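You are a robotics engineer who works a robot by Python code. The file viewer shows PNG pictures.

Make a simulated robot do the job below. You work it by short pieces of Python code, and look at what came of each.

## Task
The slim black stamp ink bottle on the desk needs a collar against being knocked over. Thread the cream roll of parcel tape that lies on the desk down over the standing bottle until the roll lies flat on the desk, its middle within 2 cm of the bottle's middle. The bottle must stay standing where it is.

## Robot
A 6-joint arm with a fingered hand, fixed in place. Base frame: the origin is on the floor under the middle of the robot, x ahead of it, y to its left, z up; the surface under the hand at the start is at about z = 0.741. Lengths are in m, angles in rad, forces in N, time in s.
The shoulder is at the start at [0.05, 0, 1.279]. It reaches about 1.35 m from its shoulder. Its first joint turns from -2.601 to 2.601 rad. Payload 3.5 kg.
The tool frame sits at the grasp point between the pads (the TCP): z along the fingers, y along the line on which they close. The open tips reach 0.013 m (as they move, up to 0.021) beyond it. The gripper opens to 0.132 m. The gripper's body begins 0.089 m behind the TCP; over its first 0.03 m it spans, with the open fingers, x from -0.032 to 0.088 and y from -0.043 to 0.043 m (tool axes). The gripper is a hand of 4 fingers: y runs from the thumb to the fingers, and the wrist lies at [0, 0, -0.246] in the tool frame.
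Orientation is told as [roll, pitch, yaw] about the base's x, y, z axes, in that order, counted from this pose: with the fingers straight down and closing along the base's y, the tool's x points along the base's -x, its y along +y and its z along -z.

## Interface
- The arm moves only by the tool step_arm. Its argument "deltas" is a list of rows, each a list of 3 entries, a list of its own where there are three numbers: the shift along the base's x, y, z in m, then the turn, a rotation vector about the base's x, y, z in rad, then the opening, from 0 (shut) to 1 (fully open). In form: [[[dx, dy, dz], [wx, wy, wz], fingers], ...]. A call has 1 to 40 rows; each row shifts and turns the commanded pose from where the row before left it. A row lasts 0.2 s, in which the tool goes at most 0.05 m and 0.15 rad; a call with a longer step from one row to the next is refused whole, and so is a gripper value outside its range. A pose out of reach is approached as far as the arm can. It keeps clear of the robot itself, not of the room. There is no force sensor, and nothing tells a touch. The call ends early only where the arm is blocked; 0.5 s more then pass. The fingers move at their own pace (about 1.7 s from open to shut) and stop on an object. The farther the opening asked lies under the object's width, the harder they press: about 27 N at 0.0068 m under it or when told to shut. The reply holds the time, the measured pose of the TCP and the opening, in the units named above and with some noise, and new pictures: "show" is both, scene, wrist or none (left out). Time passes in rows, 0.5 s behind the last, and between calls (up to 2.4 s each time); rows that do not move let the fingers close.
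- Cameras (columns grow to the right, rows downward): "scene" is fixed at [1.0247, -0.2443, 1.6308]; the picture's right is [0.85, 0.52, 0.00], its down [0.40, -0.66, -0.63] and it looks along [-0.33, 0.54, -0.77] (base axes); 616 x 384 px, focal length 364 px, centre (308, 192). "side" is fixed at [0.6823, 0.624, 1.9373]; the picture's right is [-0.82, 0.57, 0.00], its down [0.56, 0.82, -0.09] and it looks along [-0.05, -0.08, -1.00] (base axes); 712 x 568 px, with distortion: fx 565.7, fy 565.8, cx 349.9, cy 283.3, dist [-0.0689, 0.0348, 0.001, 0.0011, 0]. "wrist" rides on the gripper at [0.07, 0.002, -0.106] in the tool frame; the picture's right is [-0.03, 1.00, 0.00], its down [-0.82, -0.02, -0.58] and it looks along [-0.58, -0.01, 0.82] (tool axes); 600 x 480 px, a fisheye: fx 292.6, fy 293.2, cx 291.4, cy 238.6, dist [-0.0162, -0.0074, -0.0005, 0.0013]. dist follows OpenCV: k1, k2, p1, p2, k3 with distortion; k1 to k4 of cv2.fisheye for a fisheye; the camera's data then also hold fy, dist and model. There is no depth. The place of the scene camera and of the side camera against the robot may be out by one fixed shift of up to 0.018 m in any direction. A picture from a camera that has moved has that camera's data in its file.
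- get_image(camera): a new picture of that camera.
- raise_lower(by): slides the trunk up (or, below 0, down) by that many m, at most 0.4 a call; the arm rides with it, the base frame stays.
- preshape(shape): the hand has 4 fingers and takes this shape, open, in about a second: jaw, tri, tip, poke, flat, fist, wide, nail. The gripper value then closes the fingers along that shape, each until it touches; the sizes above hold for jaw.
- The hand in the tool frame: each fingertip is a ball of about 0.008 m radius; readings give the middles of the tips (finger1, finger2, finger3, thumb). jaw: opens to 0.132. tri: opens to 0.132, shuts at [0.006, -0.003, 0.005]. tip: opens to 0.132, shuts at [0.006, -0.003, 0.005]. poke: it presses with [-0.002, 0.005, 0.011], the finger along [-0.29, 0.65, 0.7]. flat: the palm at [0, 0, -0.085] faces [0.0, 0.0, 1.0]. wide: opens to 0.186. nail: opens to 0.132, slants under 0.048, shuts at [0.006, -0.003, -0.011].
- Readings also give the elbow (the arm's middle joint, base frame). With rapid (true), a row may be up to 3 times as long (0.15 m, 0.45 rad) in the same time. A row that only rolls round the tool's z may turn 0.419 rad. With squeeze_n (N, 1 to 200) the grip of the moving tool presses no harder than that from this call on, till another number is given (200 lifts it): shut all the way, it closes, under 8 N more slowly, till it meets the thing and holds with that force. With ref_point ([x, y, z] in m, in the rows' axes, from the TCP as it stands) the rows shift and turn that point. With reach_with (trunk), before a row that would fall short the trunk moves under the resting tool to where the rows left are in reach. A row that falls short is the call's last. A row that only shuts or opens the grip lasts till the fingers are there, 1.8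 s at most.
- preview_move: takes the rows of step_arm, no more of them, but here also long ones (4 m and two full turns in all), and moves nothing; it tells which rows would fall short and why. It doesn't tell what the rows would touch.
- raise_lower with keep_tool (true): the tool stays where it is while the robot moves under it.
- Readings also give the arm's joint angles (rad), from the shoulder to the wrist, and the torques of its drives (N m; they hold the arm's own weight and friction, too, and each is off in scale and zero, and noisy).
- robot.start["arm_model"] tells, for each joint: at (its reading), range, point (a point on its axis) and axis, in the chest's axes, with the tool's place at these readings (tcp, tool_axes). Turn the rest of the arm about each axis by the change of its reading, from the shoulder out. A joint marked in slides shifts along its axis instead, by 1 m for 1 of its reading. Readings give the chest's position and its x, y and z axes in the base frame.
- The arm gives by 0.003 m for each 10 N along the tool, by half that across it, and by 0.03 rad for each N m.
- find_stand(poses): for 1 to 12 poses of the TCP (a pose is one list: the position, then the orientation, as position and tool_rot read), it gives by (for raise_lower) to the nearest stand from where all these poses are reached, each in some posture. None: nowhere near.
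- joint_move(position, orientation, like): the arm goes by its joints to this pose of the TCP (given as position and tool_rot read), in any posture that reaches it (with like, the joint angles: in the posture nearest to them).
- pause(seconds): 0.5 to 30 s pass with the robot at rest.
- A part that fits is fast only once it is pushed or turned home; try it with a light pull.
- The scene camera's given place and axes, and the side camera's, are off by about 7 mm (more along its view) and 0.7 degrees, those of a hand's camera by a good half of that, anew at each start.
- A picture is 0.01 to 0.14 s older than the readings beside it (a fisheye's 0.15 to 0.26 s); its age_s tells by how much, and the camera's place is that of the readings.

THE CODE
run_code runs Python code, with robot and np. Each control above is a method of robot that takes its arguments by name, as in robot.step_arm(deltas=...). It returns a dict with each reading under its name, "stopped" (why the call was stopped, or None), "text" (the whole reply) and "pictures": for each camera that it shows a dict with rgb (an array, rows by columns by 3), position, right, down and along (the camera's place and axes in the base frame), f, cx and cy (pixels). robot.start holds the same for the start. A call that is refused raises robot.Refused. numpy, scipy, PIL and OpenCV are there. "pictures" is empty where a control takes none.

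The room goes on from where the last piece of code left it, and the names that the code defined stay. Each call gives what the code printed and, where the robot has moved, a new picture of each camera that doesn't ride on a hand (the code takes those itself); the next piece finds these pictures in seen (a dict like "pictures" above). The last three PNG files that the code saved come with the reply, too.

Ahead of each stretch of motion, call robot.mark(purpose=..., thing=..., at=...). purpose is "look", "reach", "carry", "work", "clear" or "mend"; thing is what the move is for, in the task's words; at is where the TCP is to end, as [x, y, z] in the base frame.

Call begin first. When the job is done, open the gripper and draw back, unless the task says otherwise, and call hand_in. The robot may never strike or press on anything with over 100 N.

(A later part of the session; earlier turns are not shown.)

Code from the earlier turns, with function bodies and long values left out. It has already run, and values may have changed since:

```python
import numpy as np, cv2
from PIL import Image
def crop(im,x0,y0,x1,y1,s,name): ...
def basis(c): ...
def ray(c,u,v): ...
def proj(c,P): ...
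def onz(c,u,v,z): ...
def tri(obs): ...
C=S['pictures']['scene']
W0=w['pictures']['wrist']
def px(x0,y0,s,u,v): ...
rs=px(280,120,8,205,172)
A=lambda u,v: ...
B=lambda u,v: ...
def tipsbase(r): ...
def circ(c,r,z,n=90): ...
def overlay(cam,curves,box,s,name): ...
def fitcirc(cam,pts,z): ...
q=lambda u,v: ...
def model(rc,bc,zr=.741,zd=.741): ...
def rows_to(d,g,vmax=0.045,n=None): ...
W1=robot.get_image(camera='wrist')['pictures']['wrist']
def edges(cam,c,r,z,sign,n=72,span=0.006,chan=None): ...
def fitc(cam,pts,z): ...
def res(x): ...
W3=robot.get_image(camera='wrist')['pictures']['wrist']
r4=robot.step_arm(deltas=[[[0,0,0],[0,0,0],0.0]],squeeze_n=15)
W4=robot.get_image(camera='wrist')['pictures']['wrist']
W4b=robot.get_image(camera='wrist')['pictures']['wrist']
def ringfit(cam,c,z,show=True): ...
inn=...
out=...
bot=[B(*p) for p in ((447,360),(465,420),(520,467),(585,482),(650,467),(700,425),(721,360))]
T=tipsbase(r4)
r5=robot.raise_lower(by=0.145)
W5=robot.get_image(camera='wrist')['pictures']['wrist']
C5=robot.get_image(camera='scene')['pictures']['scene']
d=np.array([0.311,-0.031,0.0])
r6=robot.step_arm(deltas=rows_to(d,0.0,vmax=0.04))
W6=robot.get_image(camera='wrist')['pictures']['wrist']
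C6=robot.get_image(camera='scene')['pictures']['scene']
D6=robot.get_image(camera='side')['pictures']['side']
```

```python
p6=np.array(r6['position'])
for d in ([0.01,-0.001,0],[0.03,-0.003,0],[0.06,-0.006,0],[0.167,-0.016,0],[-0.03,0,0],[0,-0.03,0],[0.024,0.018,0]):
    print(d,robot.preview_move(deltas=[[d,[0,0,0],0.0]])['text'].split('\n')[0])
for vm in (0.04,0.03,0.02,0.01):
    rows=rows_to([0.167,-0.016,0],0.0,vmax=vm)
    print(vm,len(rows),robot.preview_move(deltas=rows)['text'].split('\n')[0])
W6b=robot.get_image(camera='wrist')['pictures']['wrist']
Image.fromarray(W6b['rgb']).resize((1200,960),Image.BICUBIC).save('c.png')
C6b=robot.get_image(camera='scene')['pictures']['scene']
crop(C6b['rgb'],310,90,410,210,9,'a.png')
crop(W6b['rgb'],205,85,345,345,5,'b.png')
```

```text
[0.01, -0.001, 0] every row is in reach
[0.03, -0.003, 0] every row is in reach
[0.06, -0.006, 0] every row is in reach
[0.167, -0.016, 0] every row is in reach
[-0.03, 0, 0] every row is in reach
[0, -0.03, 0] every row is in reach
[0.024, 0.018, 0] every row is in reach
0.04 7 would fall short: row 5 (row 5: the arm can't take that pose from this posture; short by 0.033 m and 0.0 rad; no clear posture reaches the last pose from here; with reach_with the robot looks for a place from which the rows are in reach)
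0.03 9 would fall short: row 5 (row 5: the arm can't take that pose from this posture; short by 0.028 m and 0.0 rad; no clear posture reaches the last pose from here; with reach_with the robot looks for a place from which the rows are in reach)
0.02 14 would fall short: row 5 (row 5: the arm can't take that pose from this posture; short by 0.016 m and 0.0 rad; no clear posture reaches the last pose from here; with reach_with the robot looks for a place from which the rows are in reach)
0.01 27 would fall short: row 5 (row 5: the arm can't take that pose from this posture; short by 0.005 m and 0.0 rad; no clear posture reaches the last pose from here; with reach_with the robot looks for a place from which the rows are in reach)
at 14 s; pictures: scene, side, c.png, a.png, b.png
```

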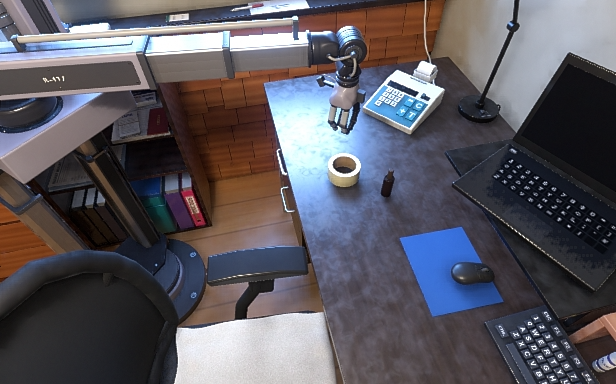

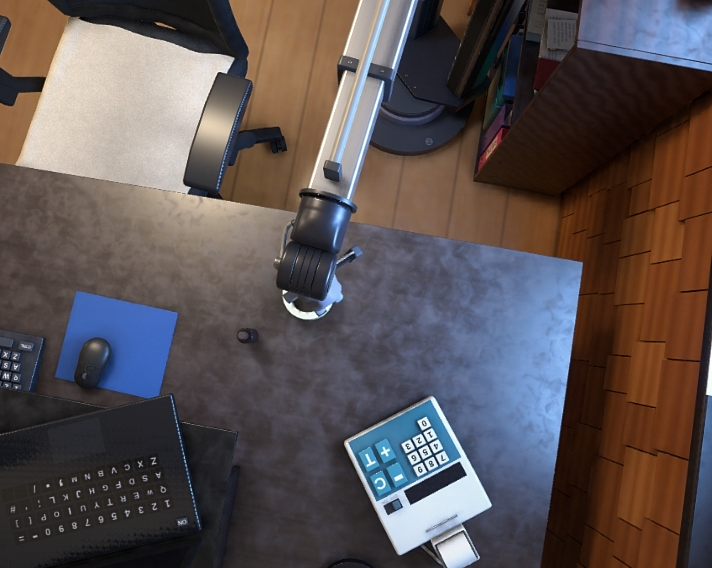

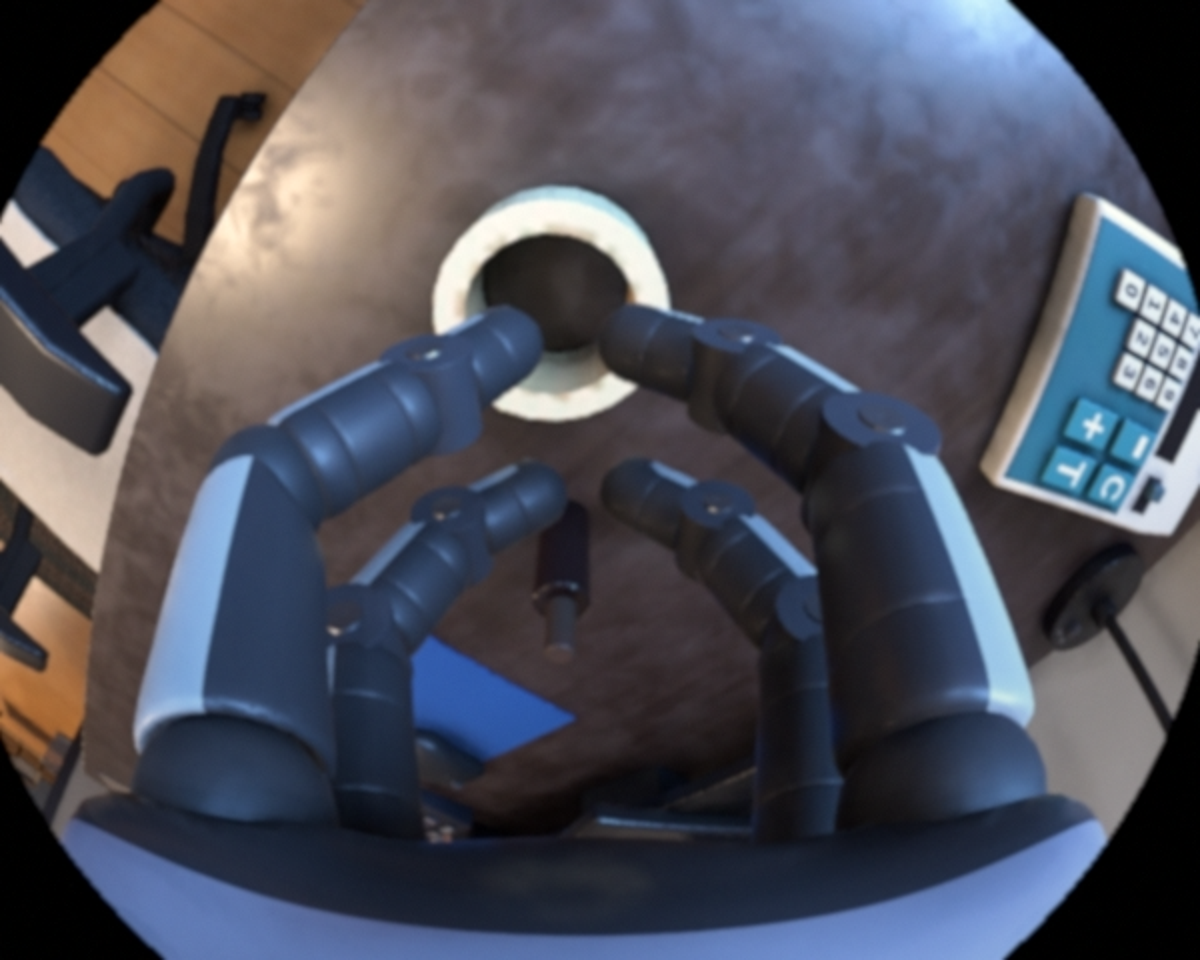

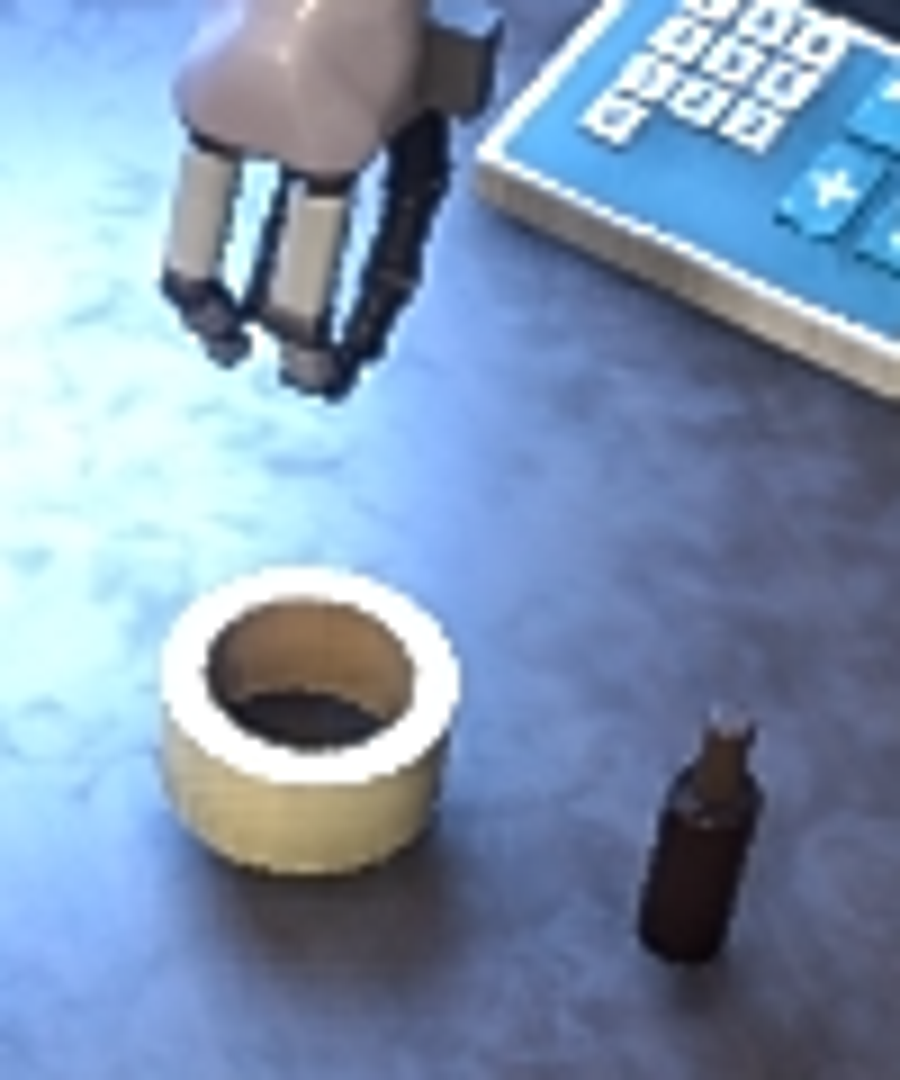

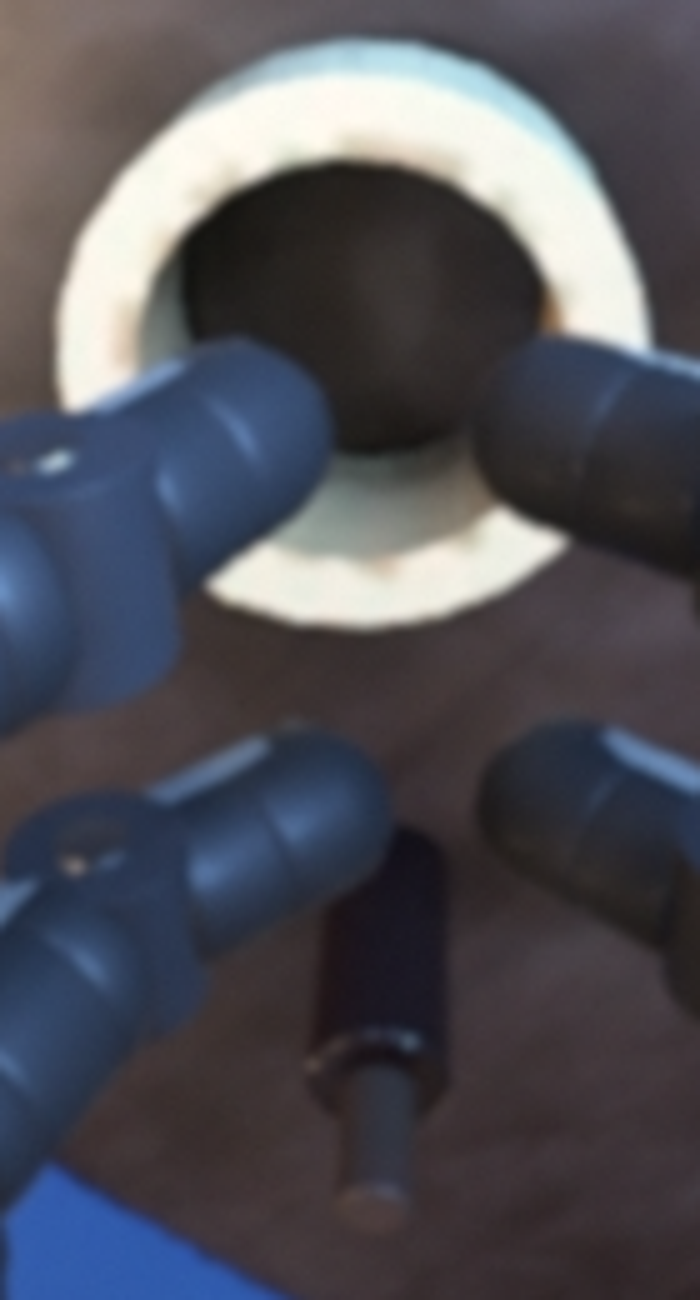

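```python
def pv(rows,**k):
    t=robot.preview_move(deltas=rows,**k)['text'].split('\n')[0]
    return t[:110]
for n in (4,5,6,10):
    print('const',n,pv([[[0.167/n,-0.016/n,0],[0,0,0],0.0]]*n))
print('zeros',pv([[[0,0,0],[0,0,0],0.0]]*12))
for dz in (-.002,-.001,-.0005,-.0002,.0002,.0005,.001,.002):
    rows=rows_to([0.167,-0.016,0],0.0,vmax=.02); rows[0][0][2]=dz
    print(dz,pv(rows))
for dz in (-.0002,-.0001,.0001,.0002):
    rows=rows_to([0.167,-0.016,0],0.0,vmax=.02)
    for r in rows: r[0][2]=dz
    print('each',dz,pv(rows))
```

```text
const 4 every row is in reach
const 5 would fall short: row 5 (row 5: the arm can't take that pose from this posture; short by 0.033 m and 0.0 rad; 
const 6 would fall short: row 5 (row 5: the arm can't take that pose from this posture; short by 0.027 m and 0.0 rad; 
const 10 would fall short: row 5 (row 5: the arm can't take that pose from this posture; short by 0.016 m and 0.0 rad; 
zeros every row is in reach
-0.002 would fall short: row 5 (row 5: the arm can't take that pose from this posture; short by 0.008 m and 0.0 rad; 
-0.001 would fall short: row 3 (row 3: the arm can't take that pose from this posture; short by 0.011 m and 0.0 rad; 
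-0.0005 would fall short: row 3 (row 3: the arm can't take that pose from this posture; short by 0.011 m and 0.0 rad; 
-0.0002 would fall short: row 4 (row 4: the arm can't take that pose from this posture; short by 0.007 m and 0.0 rad; 
0.0002 would fall short: row 5 (row 5: the arm can't take that pose from this posture; short by 0.016 m and 0.0 rad; 
0.0005 would fall short: row 5 (row 5: the arm can't take that pose from this posture; short by 0.008 m and 0.0 rad; 
0.001 would fall short: row 9 (row 9: the arm can't take that pose from this posture; short by 0.009 m and 0.0 rad; 
0.002 every row is in reach
each -0.0002 would fall short: row 3, 9 (row 3: the arm can't take that pose from this posture; short by 0.011 m and 0.0 ra
each -0.0001 would fall short: row 4 (row 4: the arm can't take that pose from this posture; short by 0.014 m and 0.0 rad; 
each 0.0001 would fall short: row 5 (row 5: the arm can't take that pose from this posture; short by 0.008 m and 0.0 rad; 
each 0.0002 every row is in reach
at 14 s; pictures: scene, side
```

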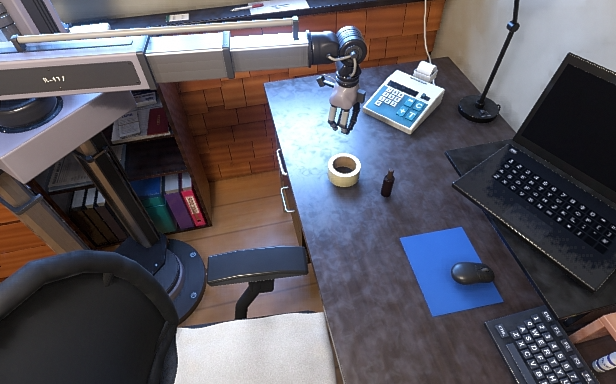

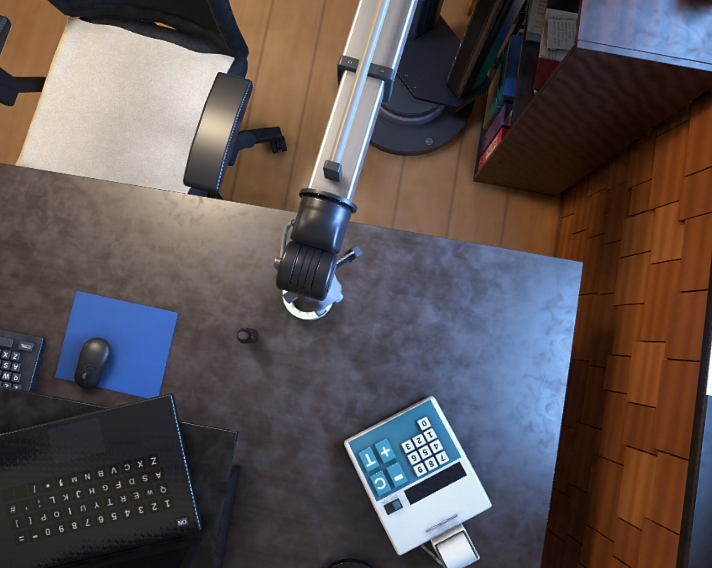

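```python
W6c=robot.get_image(camera='wrist')['pictures']['wrist']
print(W6b['position'],W6c['position'],W6['position'])
g=lambda u,v:px(205,85,5,u,v)
out=[g(*p) for p in ((57,350),(75,240),(165,130),(350,72),(540,140),(620,240),(652,330),(565,545),(470,607),(360,629),(260,612),(210,585))]
inn=[g(*p) for p in ((138,340),(160,265),(230,190),(350,160),(470,195),(540,275),(490,510),(440,545),(370,560),(280,548))]
for z in (.789,.792,.795): print(z,fitcirc(W6b,out,z),fitcirc(W6b,inn,z))
h=lambda u,v:px(310,90,9,u,v)
print('scene old roll',onz(C,*rs,.789),'new',onz(C,*h(310,675),.789))
# bottle
tops=[(W0,*q(362,1072)),(W1,*px(240,260,10,378,685)),(W6b,*g(374,1208))]
print(tri(tops))
print('base edge',[onz(W6b,*g(400,826),z) for z in (.741,.744)],[onz(W1,*px(240,260,10,392,168),z) for z in (.741,.744)],[onz(W0,*q(393,824),z) for z in (.741,.744)])
for z in (.84,.845,.85,.855): print(z,onz(W6b,*g(374,1208),z),onz(W1,*px(240,260,10,378,685),z),onz(C,*h(732,722),z))
print('scene base near edge',onz(C,*h(677,964),.741),onz(C,*h(640,925),.741),onz(C,*h(726,940),.741))
```

```text
[0.6048 0.501  1.0338] [0.6048 0.501  1.0338] [0.6052 0.5009 1.0338]
0.789 (array([0.691 , 0.4836, 0.0528]), np.float64(0.0011648529059772456)) (array([0.6915, 0.4832, 0.038 ]), np.float64(0.0005178091033639295))
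0.792 (array([0.69  , 0.4838, 0.0522]), np.float64(0.0011505777478158438)) (array([0.6904, 0.4835, 0.0375]), np.float64(0.0005114634034629265))
0.795 (array([0.6889, 0.484 , 0.0516]), np.float64(0.0011363025897320675)) (array([0.6894, 0.4837, 0.0371]), np.float64(0.0005051177035306081))
scene old roll [0.5431 0.5295 0.789 ] new [0.7059 0.5007 0.789 ]
(array([0.8378, 0.4828, 0.854 ]), [array([0.2, 0.2]), array([-0.5, -0.1]), array([ 0.2, -0.3])])
base edge [array([0.829, 0.486, 0.741]), array([0.8267, 0.4862, 0.744 ])] [array([0.8291, 0.4827, 0.741 ]), array([0.8264, 0.483 , 0.744 ])] [array([0.83  , 0.4826, 0.741 ]), array([0.8254, 0.4838, 0.744 ])]
0.84 [0.8565 0.4811 0.84  ] [0.8563 0.482  0.84  ] [0.8535 0.5087 0.84  ]
0.845 [0.85   0.4816 0.845 ] [0.8497 0.4825 0.845 ] [0.8546 0.5039 0.845 ]
0.85 [0.8435 0.4821 0.85  ] [0.8432 0.4831 0.85  ] [0.8556 0.4991 0.85  ]
0.855 [0.837  0.4826 0.855 ] [0.8366 0.4837 0.855 ] [0.8567 0.4944 0.855 ]
scene base near edge [0.861  0.4868 0.741 ] [0.8429 0.4962 0.741 ] [0.8713 0.5056 0.741 ]
at 14 s; pictures: none, as the robot has not moved
```

```python
def level(d,g,vmax=0.03,n=None):
    for dz in (0,.0005,.001,.0015,.002,.0025,.003,-.0005,-.001,-.002):
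        rows=rows_to([d[0],d[1],0],g,vmax=vmax,n=n)
        for r in rows: r[0][2]=dz/len(rows)
        if pv(rows).startswith('every row'): return rows,dz
    raise RuntimeError('no rows')
robot.mark(purpose='mend',thing='cream roll of parcel tape',at=[0.695,0.483,0.770])
rows,dz=level(np.array([0.695,0.483,0])-p6,1.0,n=4);print(dz)
r7=robot.step_arm(deltas=rows)
print(r7['text'])
assert abs(r7['position'][0]-.695)<.004 and abs(r7['position'][1]-.483)<.004
W7=robot.get_image(camera='wrist')['pictures']['wrist']
Image.fromarray(W7['rgb']).resize((1200,960),Image.BICUBIC).save('c.png')
```

```text
0
t: 15.6
position: [0.6961, 0.4858, 0.9278]
tool_rot: [0.001, 0.001, 0.002]
gripper_width: 0.1193
shape: jaw
fingertips: [[0.0183, 0.073, 0.0052], [-0.0187, 0.0733, 0.0058], [-0.0179, -0.0725, 0.0055], [0.0188, -0.071, 0.0056]]
joint angles: [-0.644, 0.0, 0.164, 0.164, 0.0, -1.571, -0.927]
joint torques: [-0.16, 0.01, -0.19, -0.16, -0.02, -0.01, 0.02]
elbow: [0.6149, 0.4275, 1.1751]
joints allow a turn about the tool's z of: [0.0, 0.0]
trunk travel left (down, up): [-0.838, 0.132]
chest position: [0.001, -0.0002, 1.1731]
chest axes: [[1.0, 0.0, 0.0], [0.0, 1.0, 0.0], [0.0, 0.0, 1.0]]
at 16 s; pictures: scene, side, c.png
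```

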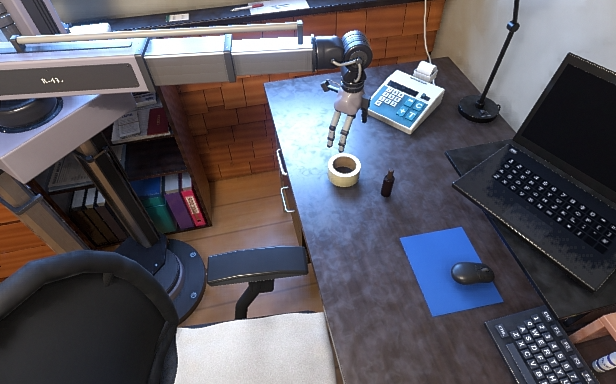

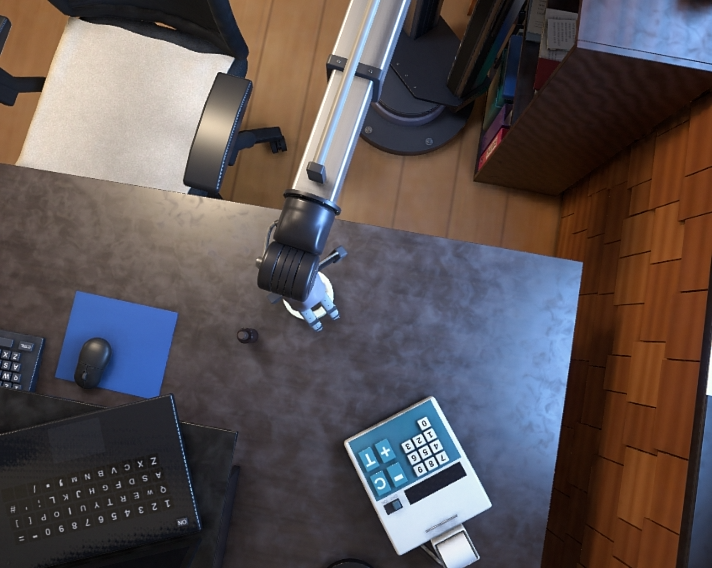

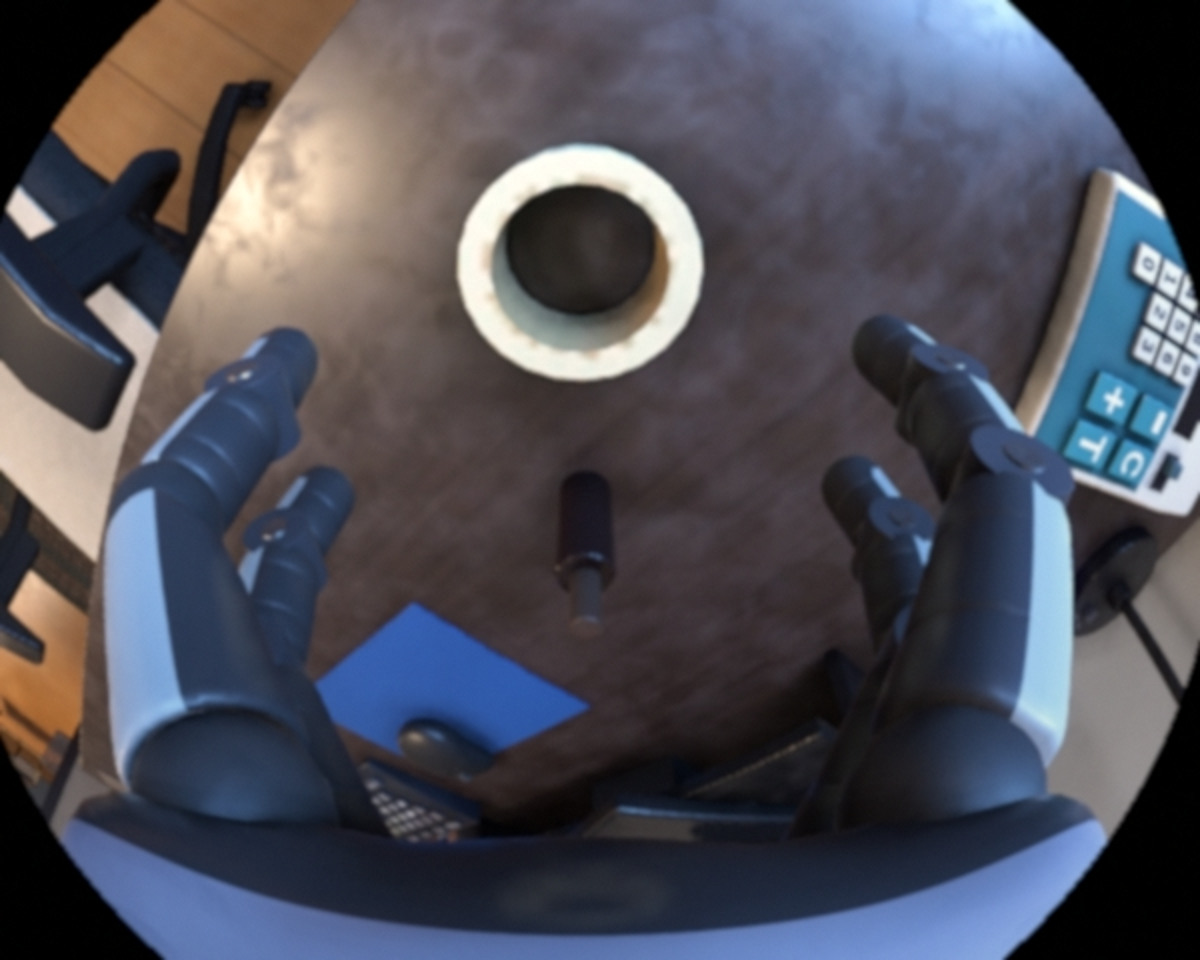

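```python
e=ringfit(W7,(.690,.4837),.792)
c=fitc(W7,e[1],.792);print(c,fitc(W7,e[0],.792),c[:2]-W7['position'][:2])
r8=robot.raise_lower(by=-0.157)
print(r8['text'])
W8=robot.get_image(camera='wrist')['pictures']['wrist']
Image.fromarray(W8['rgb']).resize((1200,960),Image.BICUBIC).save('c.png')
C8=robot.get_image(camera='scene')['pictures']['scene']
crop(C8['rgb'],310,90,410,210,9,'a.png')
```

```text
[0.6912 0.4836 0.0376] [0.6905 0.4838 0.0523] [ 0.0646 -0.0035]
t: 17.8
position: [0.695, 0.4852, 0.7692]
tool_rot: [0.001, 0.001, 0.002]
gripper_width: 0.1316
shape: jaw
fingertips: [[0.0177, 0.0741, 0.0054], [-0.0179, 0.0735, 0.0045], [-0.0176, -0.0737, 0.005], [0.019, -0.0739, 0.005]]
joint angles: [-0.644, 0.0, 0.164, 0.164, 0.0, -1.571, -0.927]
joint torques: [0.0, 0.0, 0.11, -0.15, -0.01, -0.04, 0.0]
elbow: [0.6167, 0.4251, 1.0156]
trunk travel left (down, up): [-0.681, 0.289]
chest position: [-0.0003, 0.0001, 1.0158]
chest axes: [[1.0, 0.0, -0.0001], [0.0, 1.0, -0.0001], [0.0001, 0.0001, 1.0]]
at 18 s; pictures: scene, side, c.png, a.png
```

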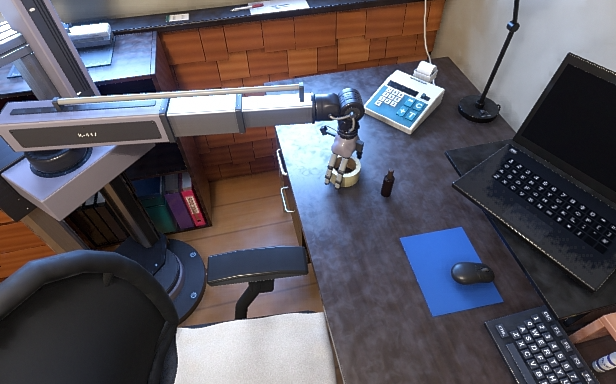

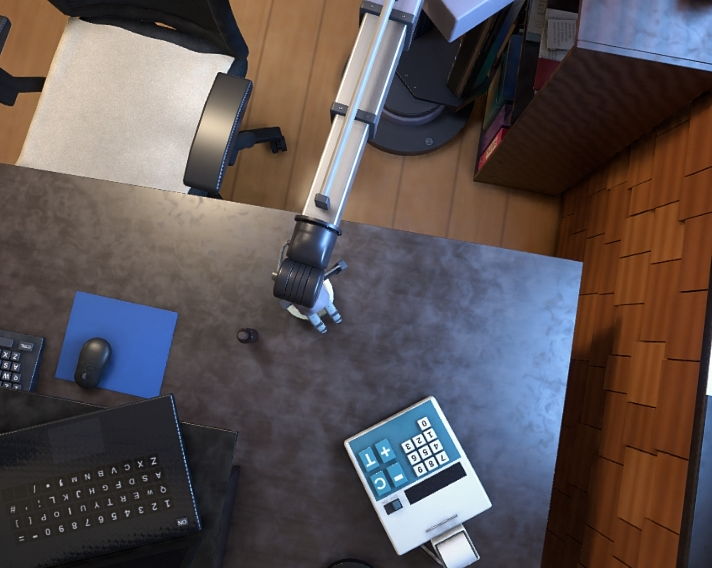

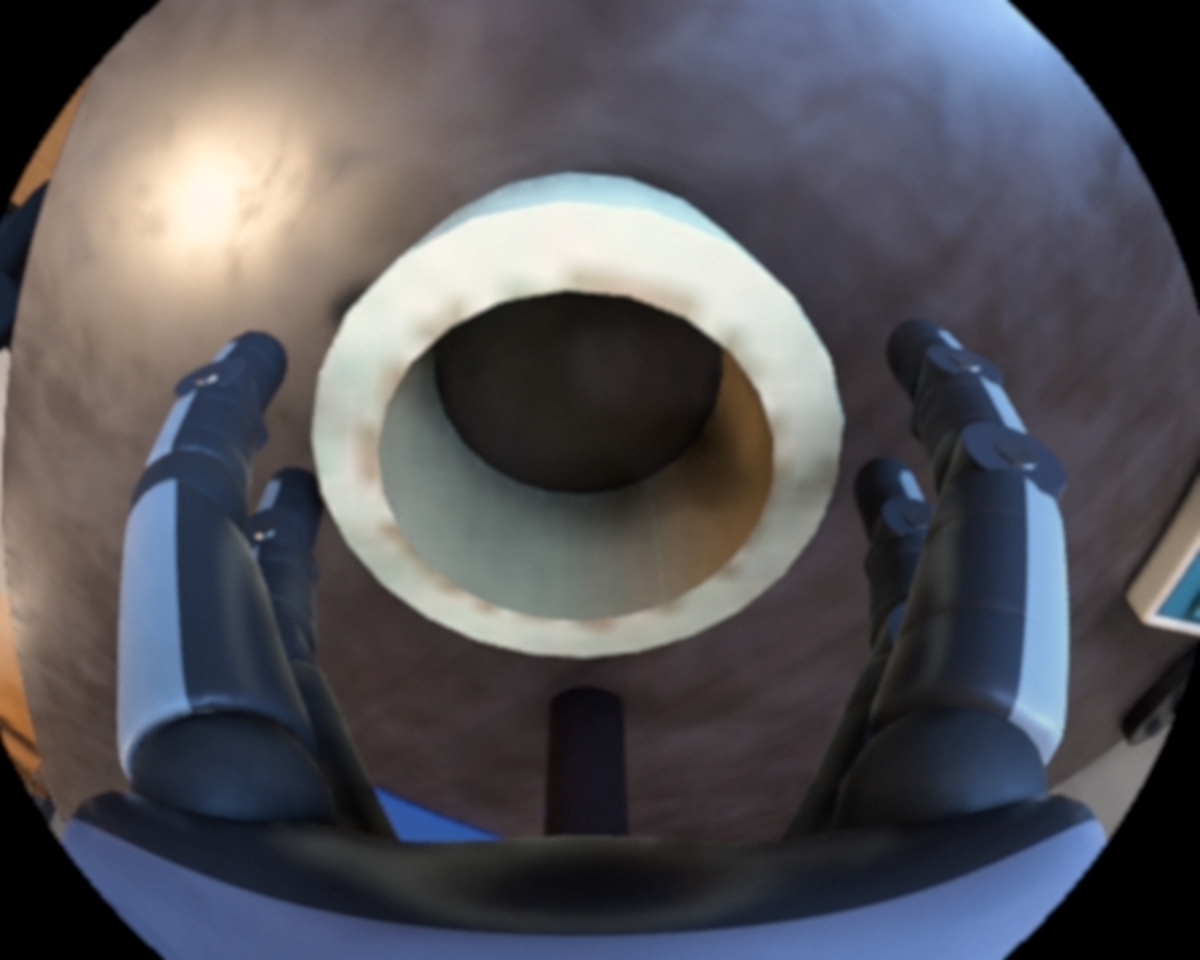

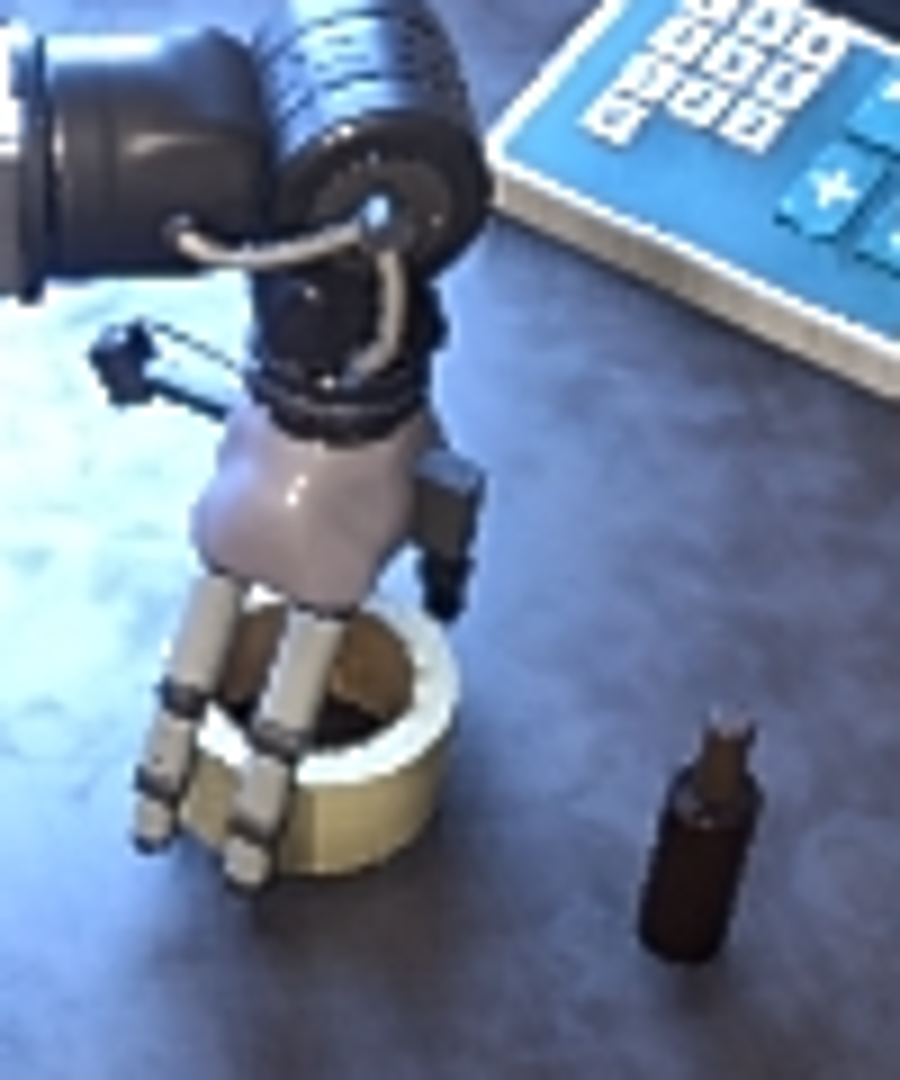

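```python
G=0.088/0.132
r9=robot.step_arm(deltas=[[[0,0,0],[0,0,0],G],[[0,0,0],[0,0,0],G],[[0,0,0],[0,0,0],G]],squeeze_n=10)
print(r9['text'])
W9=robot.get_image(camera='wrist')['pictures']['wrist']
Image.fromarray(W9['rgb']).resize((1200,960),Image.BICUBIC).save('c.png')
C9=robot.get_image(camera='scene')['pictures']['scene']
crop(C9['rgb'],310,90,410,210,9,'a.png')
```

```text
t: 20.1
position: [0.6957, 0.4849, 0.7704]
tool_rot: [0.002, 0.001, 0.002]
gripper_width: 0.0897
shape: jaw
fingertips: [[0.018, 0.0496, 0.0061], [-0.0185, 0.051, 0.006], [-0.0182, -0.054, 0.0048], [0.0191, -0.0548, 0.0067]]
joint angles: [-0.644, 0.0, 0.164, 0.164, 0.0, -1.569, -0.927]
joint torques: [-0.18, 0.04, -0.3, -0.27, 0.02, -0.03, 0.0]
elbow: [0.6167, 0.4251, 1.0156]
joints allow a turn about the tool's z of: [3.84, -2.094]
trunk travel left (down, up): [-0.681, 0.289]
chest position: [-0.0002, 0.0008, 1.0166]
chest axes: [[1.0, 0.0, 0.0], [0.0, 1.0, 0.0], [0.0, 0.0, 1.0]]
at 20 s; pictures: scene, side, c.png, a.png
```

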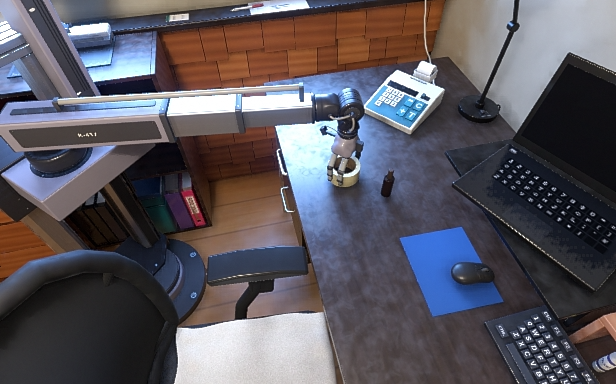

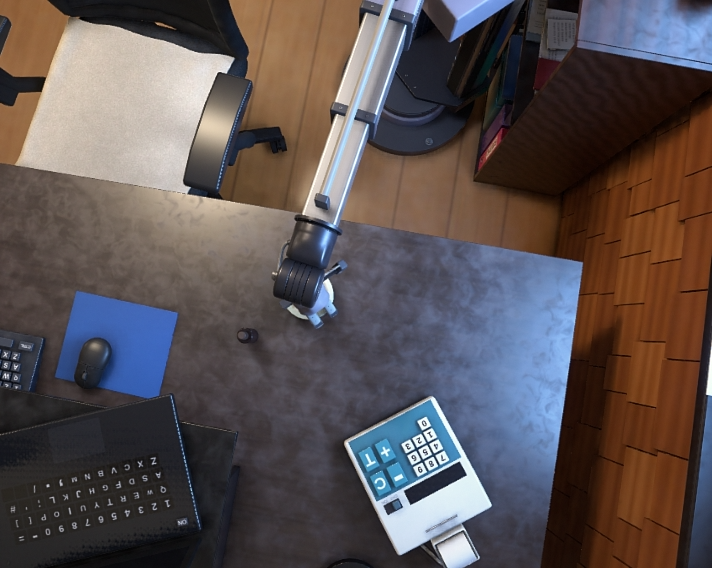

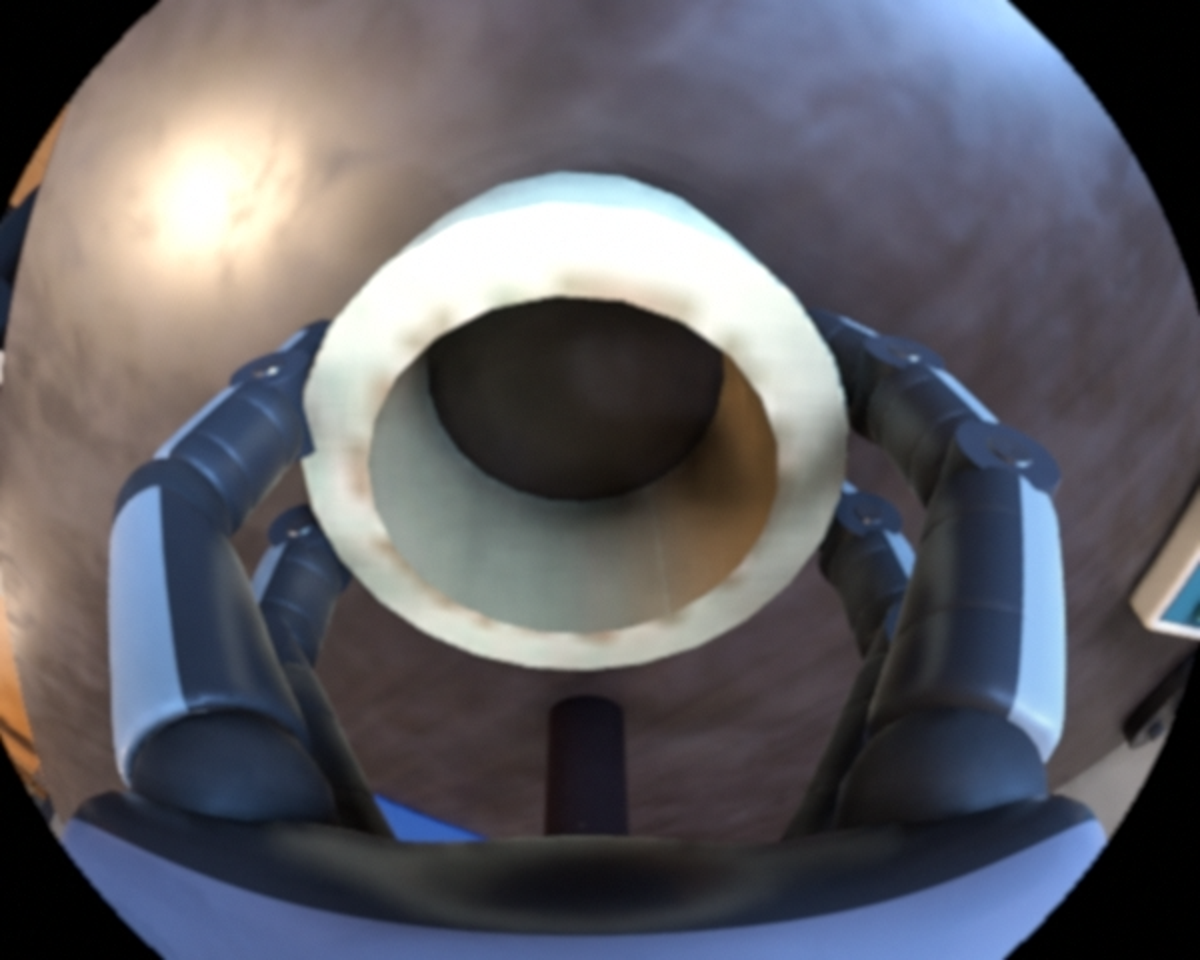

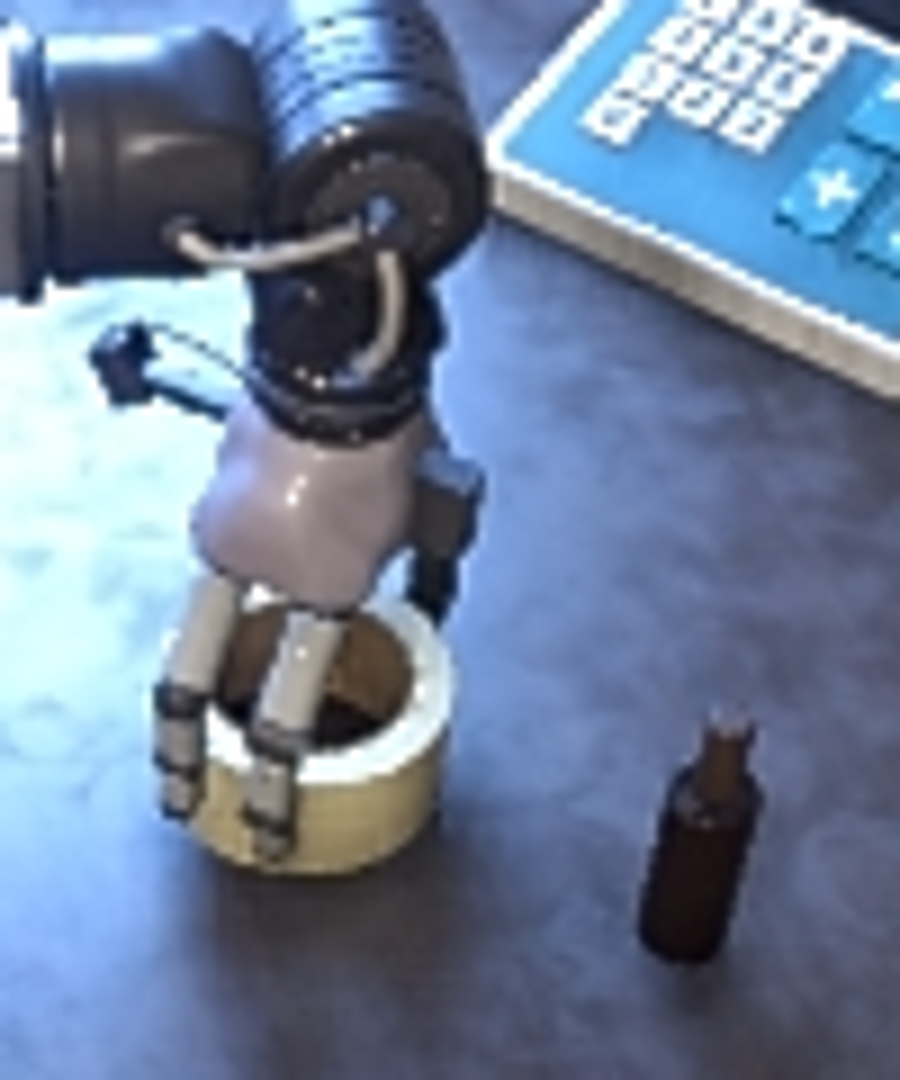

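```python
G=0.084/0.132
r10=robot.step_arm(deltas=[[[0,0,0],[0,0,0],G],[[0,0,0],[0,0,0],G]],squeeze_n=10)
print(r10['text'])
W10=robot.get_image(camera='wrist')['pictures']['wrist']
Image.fromarray(W10['rgb']).resize((1200,960),Image.BICUBIC).save('c.png')
C10=robot.get_image(camera='scene')['pictures']['scene']
crop(C10['rgb'],310,90,410,210,9,'a.png')
```

```text
t: 20.7
position: [0.6956, 0.4847, 0.7704]
tool_rot: [0.001, 0.001, 0.002]
gripper_width: 0.0901
shape: jaw
fingertips: [[0.018, 0.0496, 0.0061], [-0.0185, 0.051, 0.006], [-0.018, -0.0531, 0.0066], [0.0188, -0.0541, 0.0076]]
joint angles: [-0.644, 0.0, 0.164, 0.164, 0.0, -1.571, -0.927]
joint torques: [-0.17, 0.01, 0.12, 0.14, 0.06, 0.01, -0.02]
elbow: [0.6167, 0.4251, 1.0156]
joints allow a turn about the tool's z of: [3.84, -2.094]
trunk travel left (down, up): [-0.681, 0.289]
chest position: [-0.0002, 0.0008, 1.0166]
chest axes: [[1.0, 0.0, 0.0], [0.0, 1.0, 0.0], [0.0, 0.0, 1.0]]
at 21 s; pictures: scene, side, c.png, a.png
```

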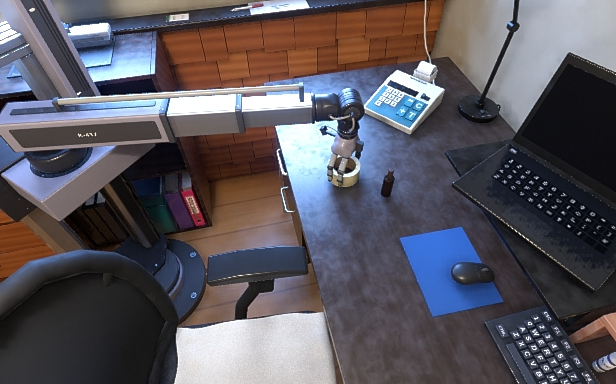

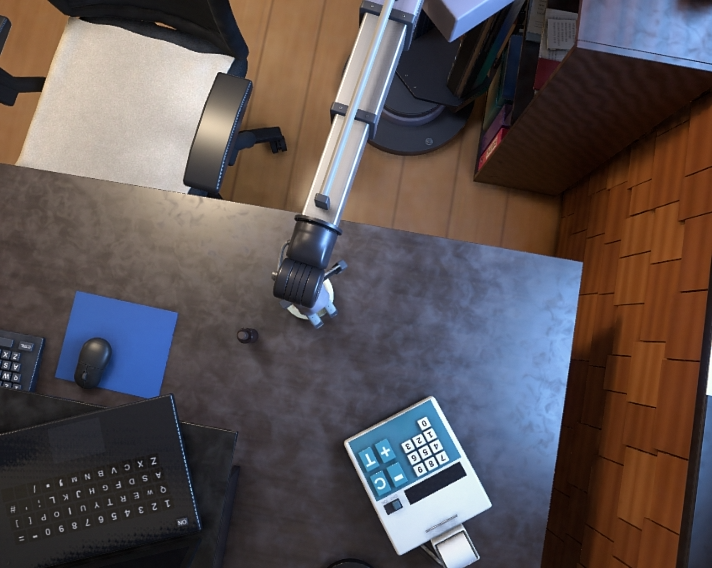

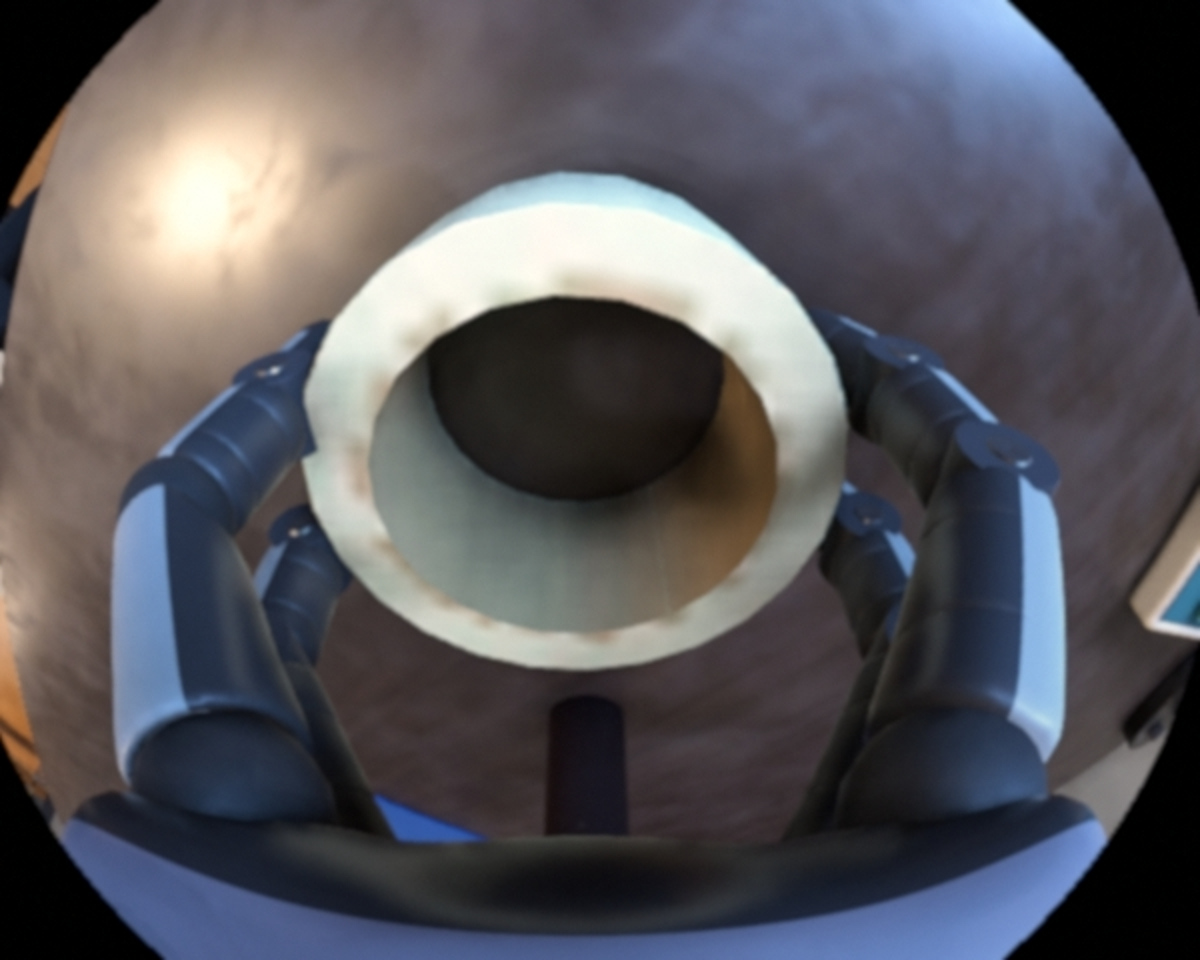

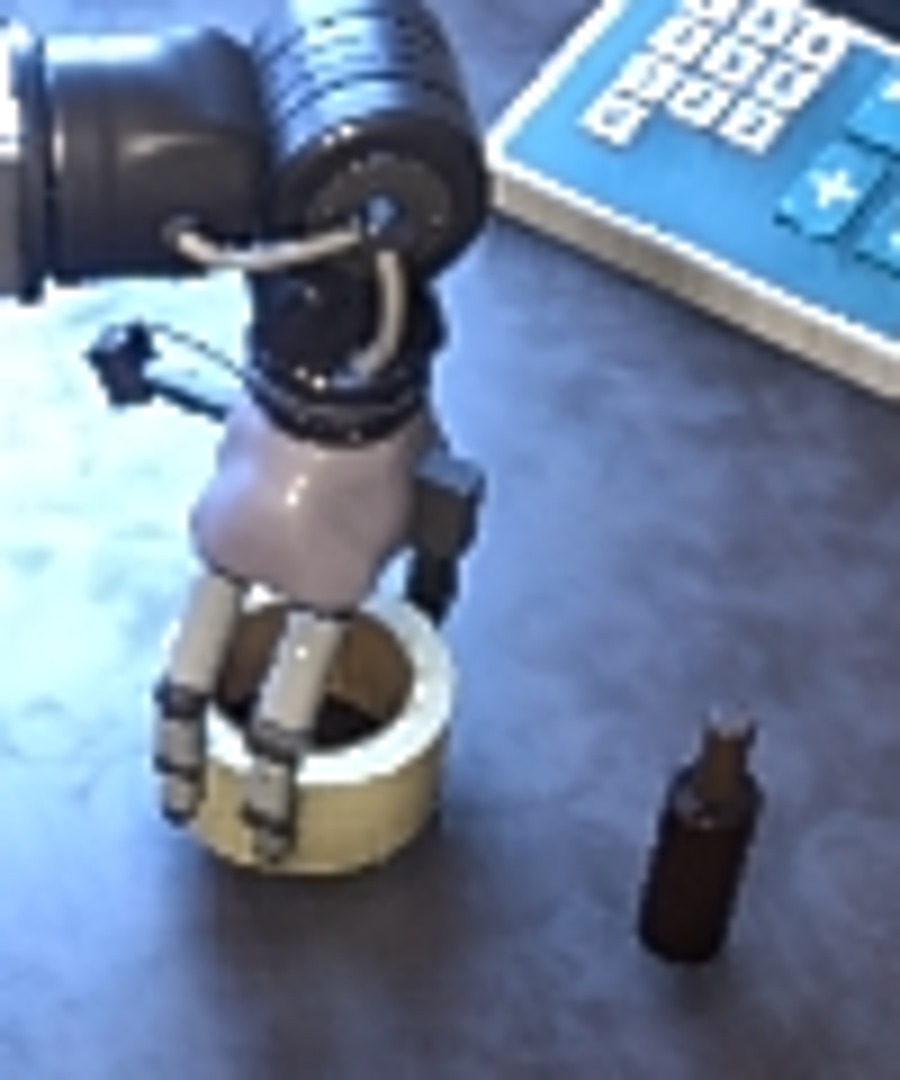

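```python
def inhand(cam,ref):
    a=cv2.cvtColor(ref['rgb'],cv2.COLOR_RGB2GRAY).astype(np.float32);b=cv2.cvtColor(cam['rgb'],cv2.COLOR_RGB2GRAY).astype(np.float32)
    out=[]
    for (x0,y0,x1,y1) in ((240,125,340,160),(230,300,340,328),(160,200,200,290),(375,200,418,290)):
        t=a[y0:y1,x0:x1];m=cv2.matchTemplate(b[y0-8:y1+8,x0-8:x1+8],t,cv2.TM_CCOEFF_NORMED)
        j,i=np.unravel_index(m.argmax(),m.shape);out.append((int(i-8),int(j-8),round(float(m.max()),2)))
    return out
robot.mark(purpose='carry',thing='cream roll of parcel tape',at=[0.846,0.482,0.770])
r11=robot.raise_lower(by=0.02)
print(r11['text'])
W11=robot.get_image(camera='wrist')['pictures']['wrist']
Image.fromarray(W11['rgb']).resize((1200,960),Image.BICUBIC).save('c.png')
print(inhand(W11,W10))
C11=robot.get_image(camera='scene')['pictures']['scene']
crop(C11['rgb'],310,90,410,210,9,'a.png')
```

```text
t: 21.7
position: [0.695, 0.4843, 0.7893]
tool_rot: [0.001, 0.001, 0.002]
gripper_width: 0.0902
shape: jaw
fingertips: [[0.018, 0.0496, 0.0061], [-0.0185, 0.051, 0.006], [-0.018, -0.0531, 0.0066], [0.0188, -0.0541, 0.0076]]
joint angles: [-0.644, 0.0, 0.164, 0.164, 0.0, -1.571, -0.927]
joint torques: [-0.09, -0.03, -0.14, -0.15, 0.0, -0.03, 0.0]
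elbow: [0.6156, 0.4276, 1.0345]
trunk travel left (down, up): [-0.701, 0.269]
chest position: [0.0004, -0.0005, 1.0358]
chest axes: [[1.0, 0.0, -0.0001], [0.0, 1.0, -0.0001], [0.0001, 0.0001, 1.0]]
[(0, 0, 1.0), (0, 0, 1.0), (0, 0, 1.0), (0, 0, 1.0)]
at 22 s; pictures: scene, side, c.png, a.png
```

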